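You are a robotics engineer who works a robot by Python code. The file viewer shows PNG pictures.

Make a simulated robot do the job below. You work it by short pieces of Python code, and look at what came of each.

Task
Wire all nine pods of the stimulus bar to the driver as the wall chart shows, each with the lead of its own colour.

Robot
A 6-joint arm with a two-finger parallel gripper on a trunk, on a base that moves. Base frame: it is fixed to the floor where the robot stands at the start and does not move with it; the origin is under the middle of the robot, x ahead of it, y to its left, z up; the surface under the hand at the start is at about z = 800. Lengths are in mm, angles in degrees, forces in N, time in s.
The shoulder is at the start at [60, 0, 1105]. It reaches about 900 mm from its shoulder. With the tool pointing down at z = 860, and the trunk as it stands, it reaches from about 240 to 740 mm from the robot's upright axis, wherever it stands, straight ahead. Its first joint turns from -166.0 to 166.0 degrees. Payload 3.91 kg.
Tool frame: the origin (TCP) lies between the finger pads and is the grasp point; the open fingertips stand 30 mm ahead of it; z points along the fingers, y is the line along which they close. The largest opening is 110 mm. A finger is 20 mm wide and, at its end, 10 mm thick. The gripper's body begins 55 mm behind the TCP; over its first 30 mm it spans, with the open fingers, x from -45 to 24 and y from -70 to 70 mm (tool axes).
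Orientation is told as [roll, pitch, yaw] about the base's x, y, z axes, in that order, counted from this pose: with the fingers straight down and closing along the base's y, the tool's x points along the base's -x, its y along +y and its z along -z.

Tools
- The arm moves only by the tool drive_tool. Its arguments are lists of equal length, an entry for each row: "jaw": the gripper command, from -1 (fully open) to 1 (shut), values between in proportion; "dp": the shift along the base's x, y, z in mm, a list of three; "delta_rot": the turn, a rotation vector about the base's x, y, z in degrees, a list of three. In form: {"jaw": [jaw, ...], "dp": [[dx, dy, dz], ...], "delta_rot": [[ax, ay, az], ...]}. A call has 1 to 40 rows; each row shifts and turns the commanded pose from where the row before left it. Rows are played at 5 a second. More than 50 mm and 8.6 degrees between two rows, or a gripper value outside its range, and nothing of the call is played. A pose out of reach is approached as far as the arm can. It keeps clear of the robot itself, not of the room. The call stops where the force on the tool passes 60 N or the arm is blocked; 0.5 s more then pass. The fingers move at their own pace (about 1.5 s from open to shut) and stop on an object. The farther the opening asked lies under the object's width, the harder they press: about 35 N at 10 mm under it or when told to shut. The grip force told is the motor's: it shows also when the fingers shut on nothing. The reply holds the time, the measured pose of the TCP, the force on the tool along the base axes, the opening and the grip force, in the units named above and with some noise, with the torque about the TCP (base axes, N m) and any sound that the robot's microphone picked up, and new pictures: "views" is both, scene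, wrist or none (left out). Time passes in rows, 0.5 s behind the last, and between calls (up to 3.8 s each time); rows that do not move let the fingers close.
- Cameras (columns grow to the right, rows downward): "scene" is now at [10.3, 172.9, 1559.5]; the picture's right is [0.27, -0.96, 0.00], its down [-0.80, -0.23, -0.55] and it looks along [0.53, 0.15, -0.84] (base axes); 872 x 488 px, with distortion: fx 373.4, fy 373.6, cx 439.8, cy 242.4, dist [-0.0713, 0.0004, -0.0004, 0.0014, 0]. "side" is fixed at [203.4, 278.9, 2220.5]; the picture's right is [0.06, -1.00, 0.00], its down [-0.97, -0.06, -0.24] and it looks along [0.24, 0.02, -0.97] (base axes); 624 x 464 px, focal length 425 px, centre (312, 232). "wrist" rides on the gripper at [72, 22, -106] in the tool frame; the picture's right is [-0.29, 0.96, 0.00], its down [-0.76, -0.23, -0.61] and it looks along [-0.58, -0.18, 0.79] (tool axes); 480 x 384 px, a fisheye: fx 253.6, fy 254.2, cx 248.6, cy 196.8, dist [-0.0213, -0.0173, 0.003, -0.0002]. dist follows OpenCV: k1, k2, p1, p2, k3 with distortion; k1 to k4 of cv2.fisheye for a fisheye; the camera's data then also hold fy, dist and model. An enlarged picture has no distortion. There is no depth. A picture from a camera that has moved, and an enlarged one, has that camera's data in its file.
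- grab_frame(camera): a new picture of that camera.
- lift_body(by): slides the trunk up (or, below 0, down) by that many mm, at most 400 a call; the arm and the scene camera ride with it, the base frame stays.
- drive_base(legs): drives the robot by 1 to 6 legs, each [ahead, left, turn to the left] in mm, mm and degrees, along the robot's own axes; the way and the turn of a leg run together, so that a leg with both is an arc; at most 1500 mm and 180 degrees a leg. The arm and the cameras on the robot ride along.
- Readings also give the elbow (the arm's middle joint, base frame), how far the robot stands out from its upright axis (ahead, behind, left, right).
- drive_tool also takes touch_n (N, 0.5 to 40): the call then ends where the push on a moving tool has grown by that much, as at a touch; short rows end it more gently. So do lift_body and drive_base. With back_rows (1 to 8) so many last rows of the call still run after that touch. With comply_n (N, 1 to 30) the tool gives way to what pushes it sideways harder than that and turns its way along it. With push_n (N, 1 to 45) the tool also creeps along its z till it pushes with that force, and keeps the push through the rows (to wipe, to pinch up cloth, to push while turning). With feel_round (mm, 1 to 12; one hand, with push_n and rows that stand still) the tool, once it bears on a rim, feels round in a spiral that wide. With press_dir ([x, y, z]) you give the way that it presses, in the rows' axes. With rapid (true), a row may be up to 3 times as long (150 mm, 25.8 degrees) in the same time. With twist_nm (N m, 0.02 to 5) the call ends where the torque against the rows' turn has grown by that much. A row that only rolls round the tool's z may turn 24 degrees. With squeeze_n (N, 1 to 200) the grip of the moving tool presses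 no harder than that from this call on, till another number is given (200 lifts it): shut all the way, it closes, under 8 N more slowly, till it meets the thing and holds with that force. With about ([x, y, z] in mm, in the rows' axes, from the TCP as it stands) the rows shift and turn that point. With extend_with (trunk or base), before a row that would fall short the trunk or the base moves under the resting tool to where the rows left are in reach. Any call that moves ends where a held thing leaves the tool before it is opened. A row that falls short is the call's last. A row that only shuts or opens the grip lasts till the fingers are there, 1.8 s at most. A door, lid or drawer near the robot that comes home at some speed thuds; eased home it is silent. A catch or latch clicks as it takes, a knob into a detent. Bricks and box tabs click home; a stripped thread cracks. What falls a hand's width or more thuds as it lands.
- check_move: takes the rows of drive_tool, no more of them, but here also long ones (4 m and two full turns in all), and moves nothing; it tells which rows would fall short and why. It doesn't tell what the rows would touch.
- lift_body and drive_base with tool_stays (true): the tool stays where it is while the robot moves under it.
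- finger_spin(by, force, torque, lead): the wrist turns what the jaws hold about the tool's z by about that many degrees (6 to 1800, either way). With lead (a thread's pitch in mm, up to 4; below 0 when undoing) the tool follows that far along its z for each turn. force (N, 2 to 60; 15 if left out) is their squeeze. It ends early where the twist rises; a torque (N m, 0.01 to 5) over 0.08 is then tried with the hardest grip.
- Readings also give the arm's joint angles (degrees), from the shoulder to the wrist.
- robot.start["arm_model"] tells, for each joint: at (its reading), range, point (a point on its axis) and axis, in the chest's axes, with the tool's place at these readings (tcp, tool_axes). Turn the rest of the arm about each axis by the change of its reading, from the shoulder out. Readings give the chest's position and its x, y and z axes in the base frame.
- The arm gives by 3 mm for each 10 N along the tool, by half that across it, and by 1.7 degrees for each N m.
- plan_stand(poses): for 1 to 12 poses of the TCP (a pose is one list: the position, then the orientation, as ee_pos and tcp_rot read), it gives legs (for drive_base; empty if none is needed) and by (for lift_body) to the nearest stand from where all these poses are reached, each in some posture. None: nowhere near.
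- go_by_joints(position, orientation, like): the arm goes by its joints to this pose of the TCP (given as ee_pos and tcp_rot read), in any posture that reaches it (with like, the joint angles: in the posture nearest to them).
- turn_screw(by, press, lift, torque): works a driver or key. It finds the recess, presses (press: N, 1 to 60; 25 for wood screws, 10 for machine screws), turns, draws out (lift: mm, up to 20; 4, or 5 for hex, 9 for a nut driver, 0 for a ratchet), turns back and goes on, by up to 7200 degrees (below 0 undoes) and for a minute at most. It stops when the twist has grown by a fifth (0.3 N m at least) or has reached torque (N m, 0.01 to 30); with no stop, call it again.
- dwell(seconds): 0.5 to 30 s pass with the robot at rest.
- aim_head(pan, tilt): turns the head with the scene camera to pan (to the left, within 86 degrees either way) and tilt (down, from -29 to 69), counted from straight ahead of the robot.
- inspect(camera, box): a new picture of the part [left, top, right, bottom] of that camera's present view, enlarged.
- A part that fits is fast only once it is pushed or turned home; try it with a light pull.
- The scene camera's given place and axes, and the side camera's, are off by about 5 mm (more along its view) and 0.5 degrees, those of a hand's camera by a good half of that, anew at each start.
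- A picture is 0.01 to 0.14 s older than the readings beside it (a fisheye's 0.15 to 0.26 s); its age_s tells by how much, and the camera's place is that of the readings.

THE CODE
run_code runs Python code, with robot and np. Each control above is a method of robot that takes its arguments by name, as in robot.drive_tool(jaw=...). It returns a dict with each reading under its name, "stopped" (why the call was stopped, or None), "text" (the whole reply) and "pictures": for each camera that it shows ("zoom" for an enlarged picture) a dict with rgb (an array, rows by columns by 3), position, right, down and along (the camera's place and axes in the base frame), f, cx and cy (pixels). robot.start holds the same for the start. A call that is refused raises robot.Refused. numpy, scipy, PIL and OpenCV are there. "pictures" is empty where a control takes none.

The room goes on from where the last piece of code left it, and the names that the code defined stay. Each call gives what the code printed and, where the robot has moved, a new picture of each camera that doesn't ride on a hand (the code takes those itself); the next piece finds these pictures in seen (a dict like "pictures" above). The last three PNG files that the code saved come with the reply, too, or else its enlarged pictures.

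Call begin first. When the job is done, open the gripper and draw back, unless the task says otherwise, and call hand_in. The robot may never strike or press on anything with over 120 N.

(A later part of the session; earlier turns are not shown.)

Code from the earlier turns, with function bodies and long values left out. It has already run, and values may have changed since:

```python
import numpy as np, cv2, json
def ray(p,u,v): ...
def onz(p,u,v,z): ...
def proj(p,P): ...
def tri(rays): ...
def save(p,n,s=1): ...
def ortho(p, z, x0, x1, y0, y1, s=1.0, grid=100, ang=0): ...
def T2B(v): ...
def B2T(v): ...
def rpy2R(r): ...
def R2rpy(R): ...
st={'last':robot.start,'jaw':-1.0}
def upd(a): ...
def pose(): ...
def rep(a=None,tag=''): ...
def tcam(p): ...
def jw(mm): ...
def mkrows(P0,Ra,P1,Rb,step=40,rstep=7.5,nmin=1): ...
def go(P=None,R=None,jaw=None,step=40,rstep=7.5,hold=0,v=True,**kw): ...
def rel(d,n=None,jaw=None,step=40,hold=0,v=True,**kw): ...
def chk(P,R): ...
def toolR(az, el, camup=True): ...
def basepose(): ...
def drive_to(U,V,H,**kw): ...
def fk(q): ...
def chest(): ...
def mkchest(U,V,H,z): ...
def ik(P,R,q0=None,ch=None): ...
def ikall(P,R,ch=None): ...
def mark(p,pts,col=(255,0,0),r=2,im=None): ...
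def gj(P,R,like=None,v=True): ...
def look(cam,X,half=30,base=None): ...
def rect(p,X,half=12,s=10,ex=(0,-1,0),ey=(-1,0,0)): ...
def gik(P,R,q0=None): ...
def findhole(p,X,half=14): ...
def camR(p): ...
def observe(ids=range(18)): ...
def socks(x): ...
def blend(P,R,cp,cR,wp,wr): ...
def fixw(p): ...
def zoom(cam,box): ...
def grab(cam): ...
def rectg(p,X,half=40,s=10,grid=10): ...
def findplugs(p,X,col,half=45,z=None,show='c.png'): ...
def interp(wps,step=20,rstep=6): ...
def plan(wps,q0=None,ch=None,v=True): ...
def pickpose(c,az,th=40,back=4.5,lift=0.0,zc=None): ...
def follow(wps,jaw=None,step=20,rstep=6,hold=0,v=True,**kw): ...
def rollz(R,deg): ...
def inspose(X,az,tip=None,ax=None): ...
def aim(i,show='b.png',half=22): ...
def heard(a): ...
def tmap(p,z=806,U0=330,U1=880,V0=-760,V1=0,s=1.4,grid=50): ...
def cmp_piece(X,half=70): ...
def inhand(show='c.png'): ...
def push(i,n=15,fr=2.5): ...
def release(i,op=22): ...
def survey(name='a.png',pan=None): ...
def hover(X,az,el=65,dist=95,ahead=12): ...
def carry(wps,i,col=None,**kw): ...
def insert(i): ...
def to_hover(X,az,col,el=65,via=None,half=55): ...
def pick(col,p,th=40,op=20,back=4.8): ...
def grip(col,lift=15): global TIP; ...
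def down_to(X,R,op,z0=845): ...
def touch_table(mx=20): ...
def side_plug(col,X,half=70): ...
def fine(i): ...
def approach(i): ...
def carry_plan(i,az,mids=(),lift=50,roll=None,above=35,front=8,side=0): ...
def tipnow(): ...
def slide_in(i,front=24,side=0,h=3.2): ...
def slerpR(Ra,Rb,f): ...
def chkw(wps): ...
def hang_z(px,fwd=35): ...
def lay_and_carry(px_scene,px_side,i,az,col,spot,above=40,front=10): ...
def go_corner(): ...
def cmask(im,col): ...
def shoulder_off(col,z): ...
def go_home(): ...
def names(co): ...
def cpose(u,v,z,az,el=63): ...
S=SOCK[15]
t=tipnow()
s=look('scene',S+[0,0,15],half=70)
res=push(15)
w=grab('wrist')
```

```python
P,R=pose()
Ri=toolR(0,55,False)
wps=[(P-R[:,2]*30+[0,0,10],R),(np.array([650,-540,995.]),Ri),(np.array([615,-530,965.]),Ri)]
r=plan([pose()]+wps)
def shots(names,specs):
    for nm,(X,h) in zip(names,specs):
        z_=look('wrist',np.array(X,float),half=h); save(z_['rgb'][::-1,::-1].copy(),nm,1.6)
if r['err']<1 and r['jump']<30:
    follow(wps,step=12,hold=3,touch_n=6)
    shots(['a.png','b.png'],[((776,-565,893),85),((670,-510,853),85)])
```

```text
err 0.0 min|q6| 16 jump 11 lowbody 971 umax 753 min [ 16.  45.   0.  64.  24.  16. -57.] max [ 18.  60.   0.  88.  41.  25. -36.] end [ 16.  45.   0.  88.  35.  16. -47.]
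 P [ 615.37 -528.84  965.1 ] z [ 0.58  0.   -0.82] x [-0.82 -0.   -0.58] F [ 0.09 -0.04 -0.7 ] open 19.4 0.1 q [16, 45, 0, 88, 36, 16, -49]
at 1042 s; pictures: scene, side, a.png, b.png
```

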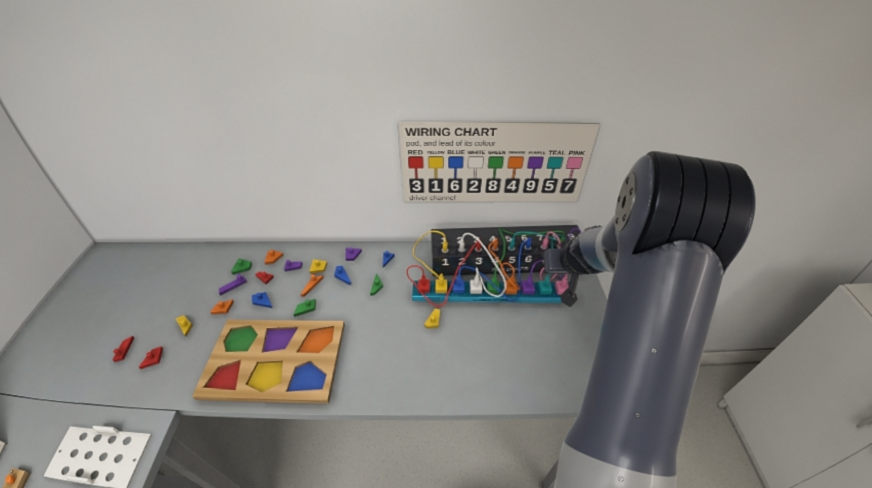

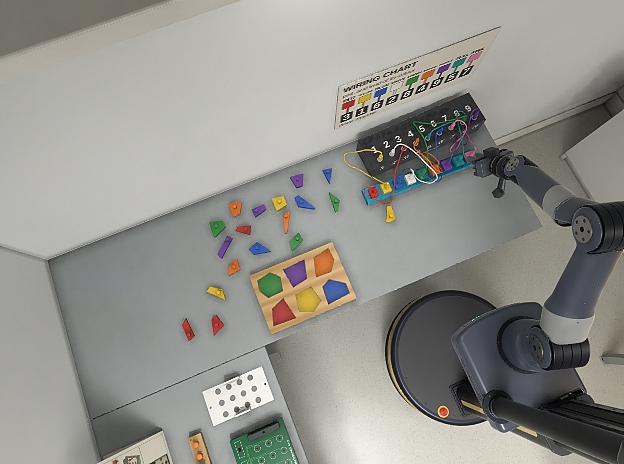

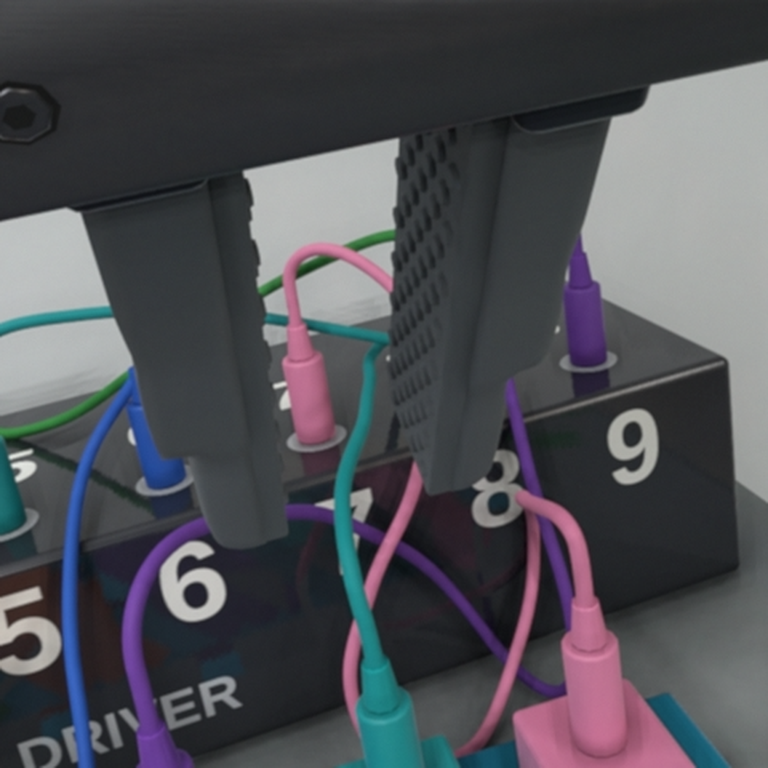

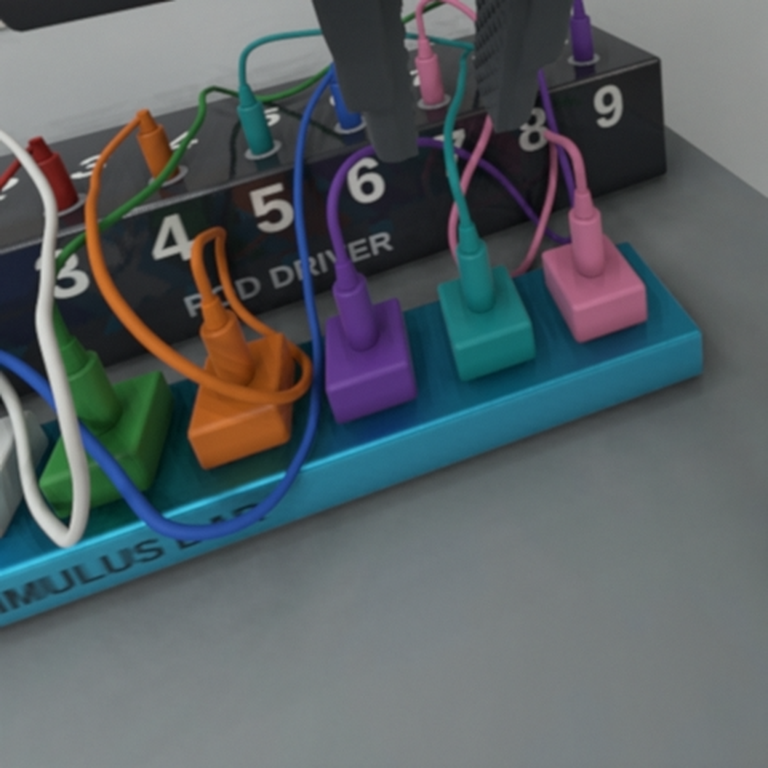

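```python
P,R=pose()
Ri=toolR(0,62,False)
wps=[(np.array([600,-560,975.]),Ri)]
r=plan([pose()]+wps)
follow(wps,jaw=-1,step=12,hold=8)
shots(['a.png'],[((776,-565,893),75)])
wps=[(np.array([600,-420,985.]),Ri),(np.array([600,-310,985.]),toolR(-8,62,False))]
r=plan([pose()]+wps)
if r['err']<1 and r['jump']<30:
    follow(wps,step=12,hold=3)
    shots(['b.png','c.png'],[((766,-345,893),85),((672,-290,853),90)])
```

```text
err 0.0 min|q6| 16 jump 10 lowbody 996 umax 641 min [ 16.  44.   0.  84.  20.  16. -49.] max [ 19.  45.   0.  88.  36.  26. -35.] end [ 19.  44.   0.  84.  20.  26. -35.]
 P [ 601.42 -560.19  973.9 ] z [ 0.46  0.   -0.89] x [-0.89 -0.   -0.46] F [ 0.85 -0.07  0.4 ] open 109.9 0.0 q [19, 45, 0, 83, 20, 27, -35]  
err 0.0 min|q6| 22 jump 12 lowbody 1011 umax 625 min [-13.  40.   0.  83. -22.  22. -35.] max [19. 45.  0. 89. 20. 27. 39.] end [-13.  42.   0.  87. -22.  27.  39.]
 P [ 601.76 -309.07  988.2 ] z [ 0.47 -0.07 -0.88] x [-0.87  0.12 -0.47] F [-0.3  -0.86 -0.7 ] open 109.9 0.1 q [-13, 42, 0, 86, -22, 27, 39]
at 1050 s; pictures: scene, side, a.png, b.png, c.png
```

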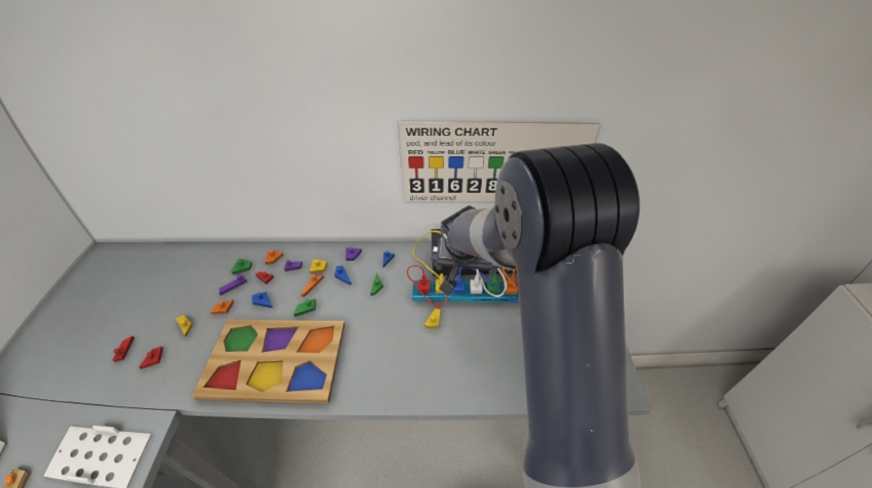

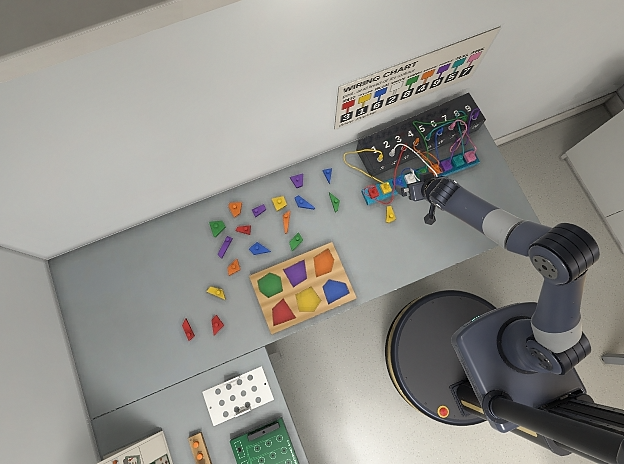

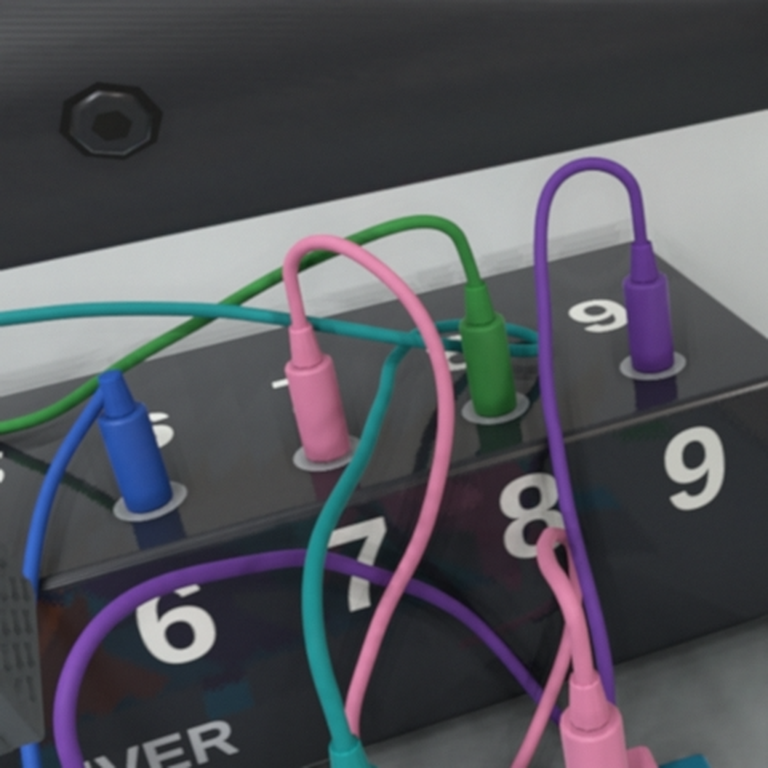

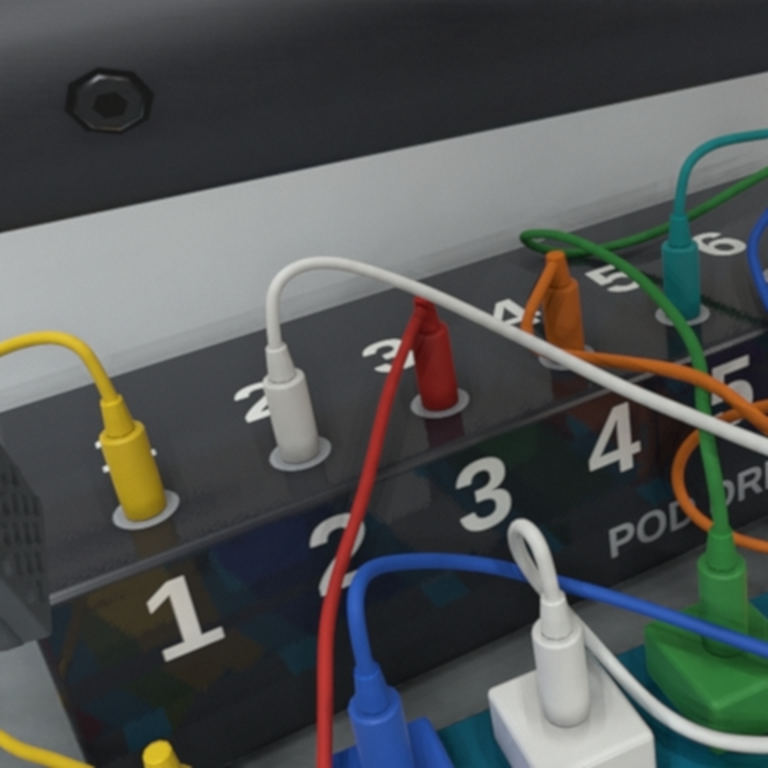

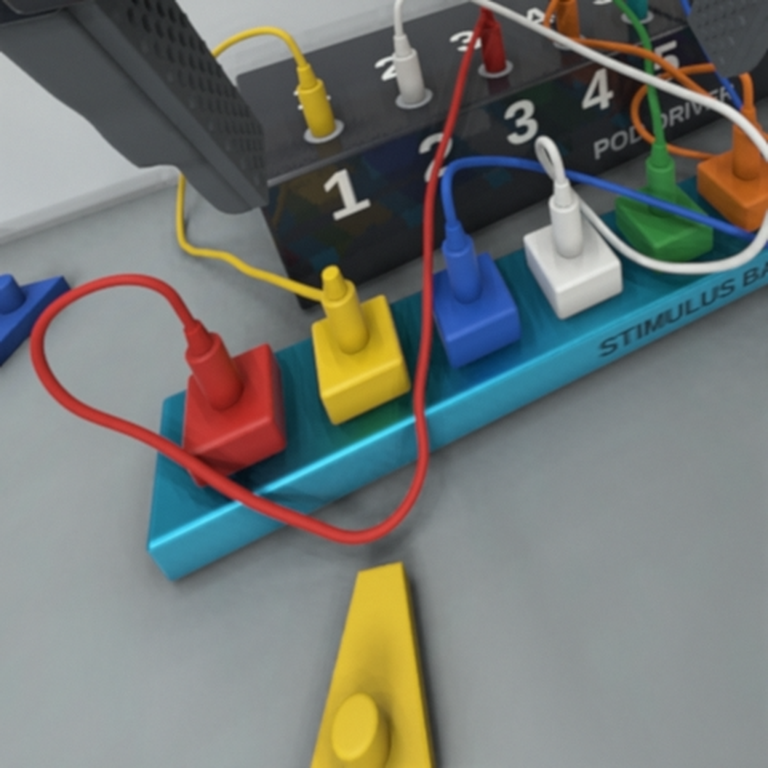

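```python
wps=[(np.array([520,-400,1040.]),toolR(0,75,False)),(np.array([380,-560,1080.]),toolR(-15,90,False))]
r=plan([pose()]+wps)
if r['err']<1 and r['jump']<30:
    follow(wps,jaw=-1,step=20,hold=2)
upd(robot.dwell(seconds=4))
save(zoom('scene',[385,110,615,340]),'a.png',1.8)
a0=robot.start['pictures']['side']['rgb'].astype(float); a1=robot.grab_frame(camera='side')['pictures']['side']['rgb'].astype(float)
import cv2
from PIL import Image
both=np.vstack([a0[80:400,40:560],a1[80:400,40:560]]).astype(np.uint8)
Image.fromarray(cv2.resize(both,None,fx=2,fy=2,interpolation=cv2.INTER_CUBIC)).save('b.png')
df=np.abs(a0*(a1.mean()/a0.mean())-a1).max(2)
Image.fromarray(cv2.resize(np.clip(df*3,0,255).astype(np.uint8),None,fx=2,fy=2)).save('c.png')
print(st['last']['opening'],pose()[0])
```

```text
err 0.0 min|q6| 27 jump 10 lowbody 1025 umax 627 min [-13.  17.   0.  86. -22.  27. -11.] max [ 26.  42.   0. 100.   1.  63.  39.] end [ 26.  17.   0. 100.   0.  63. -11.]
 P [ 381.16 -561.6  1077.3 ] z [ 0.    0.01 -1.  ] x [-0.97  0.26  0.  ] F [-0.45 -0.01 -0.3 ] open 109.9 0.1 q [26, 18, 0, 100, 0, 63, -11]  
109.9 [ 381.42 -561.51 1077.2 ]
at 1058 s; pictures: scene, side, a.png, b.png, c.png
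```

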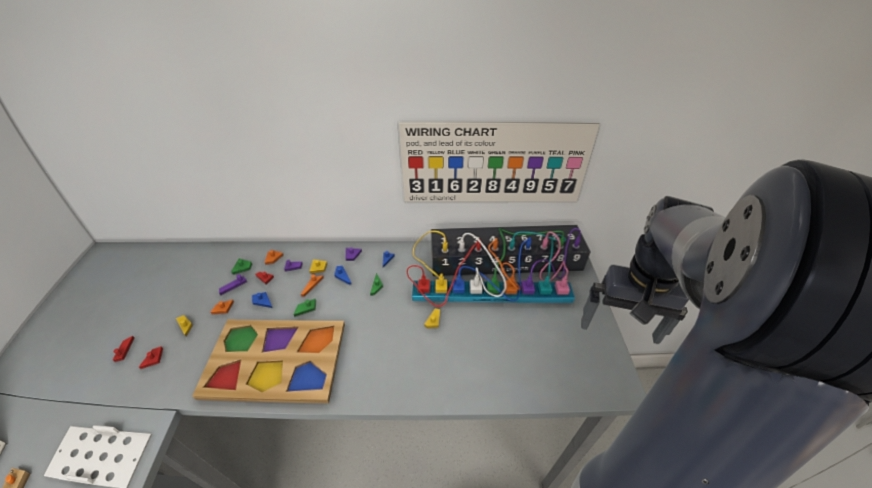

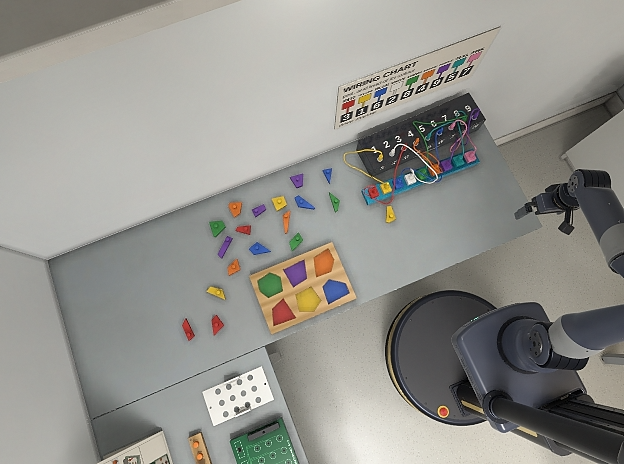

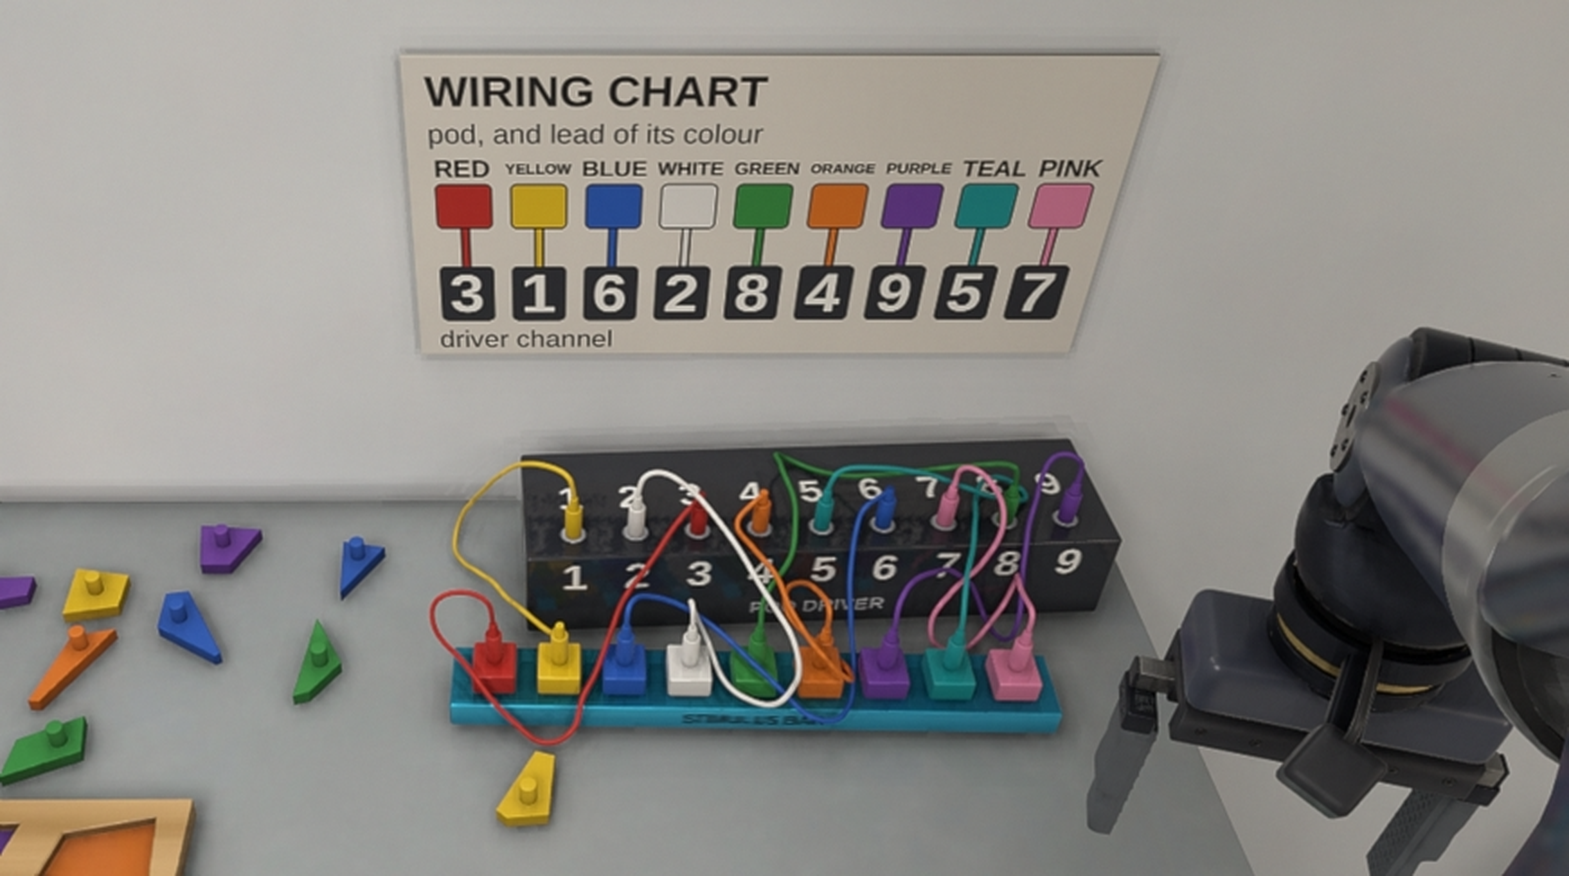

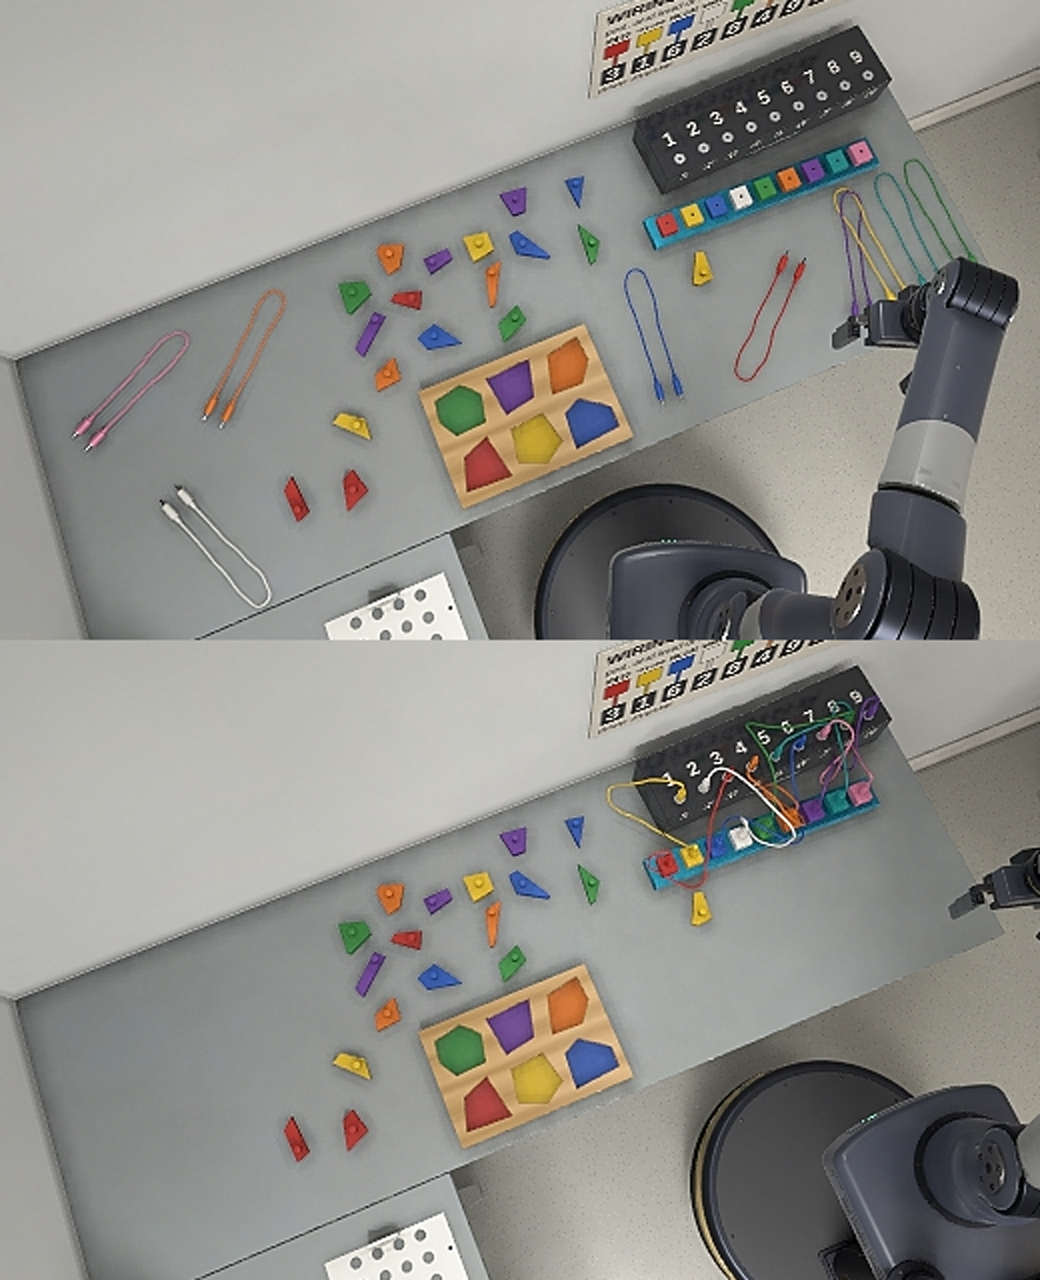

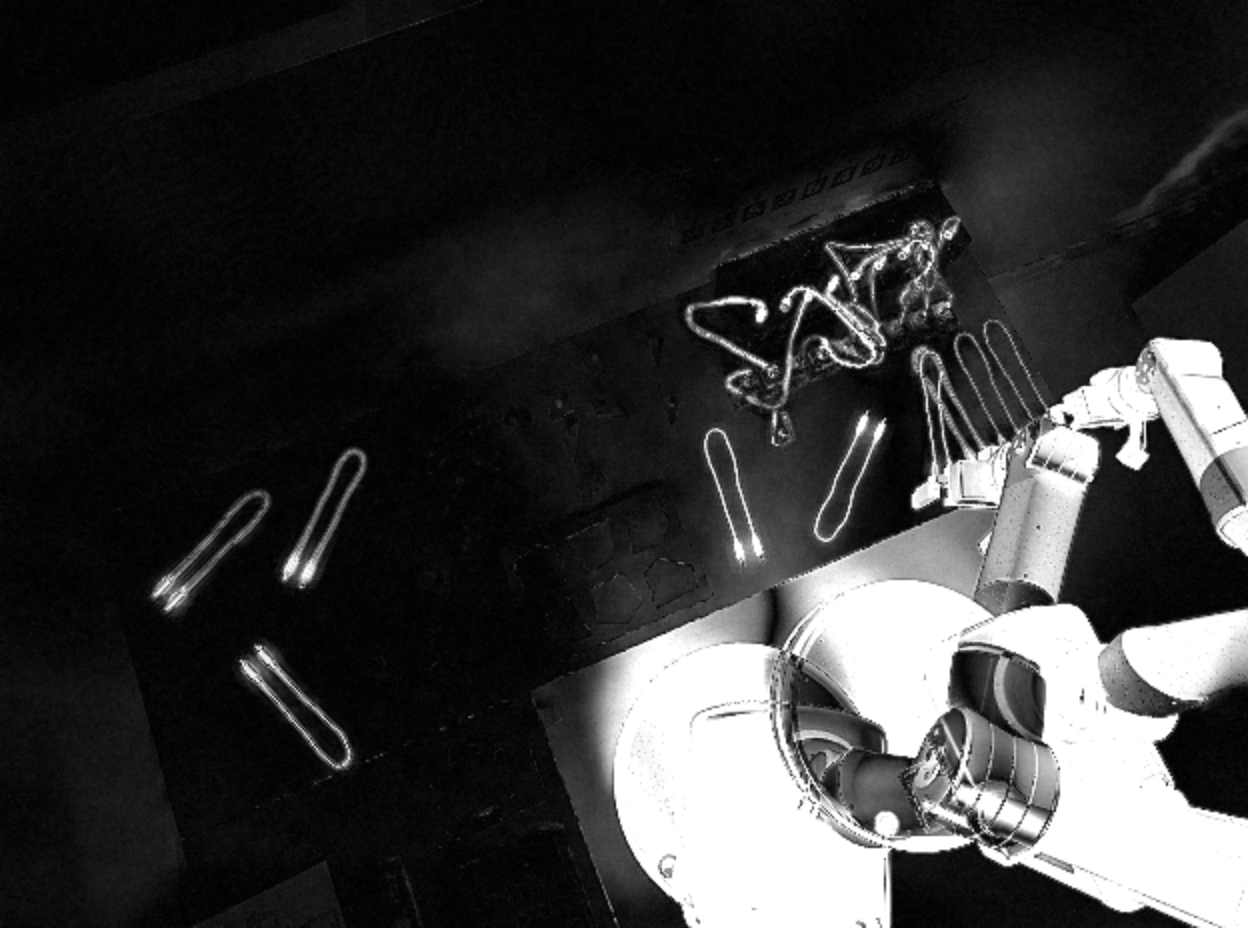

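Request:
hand_in()

```text
Handed in.
```

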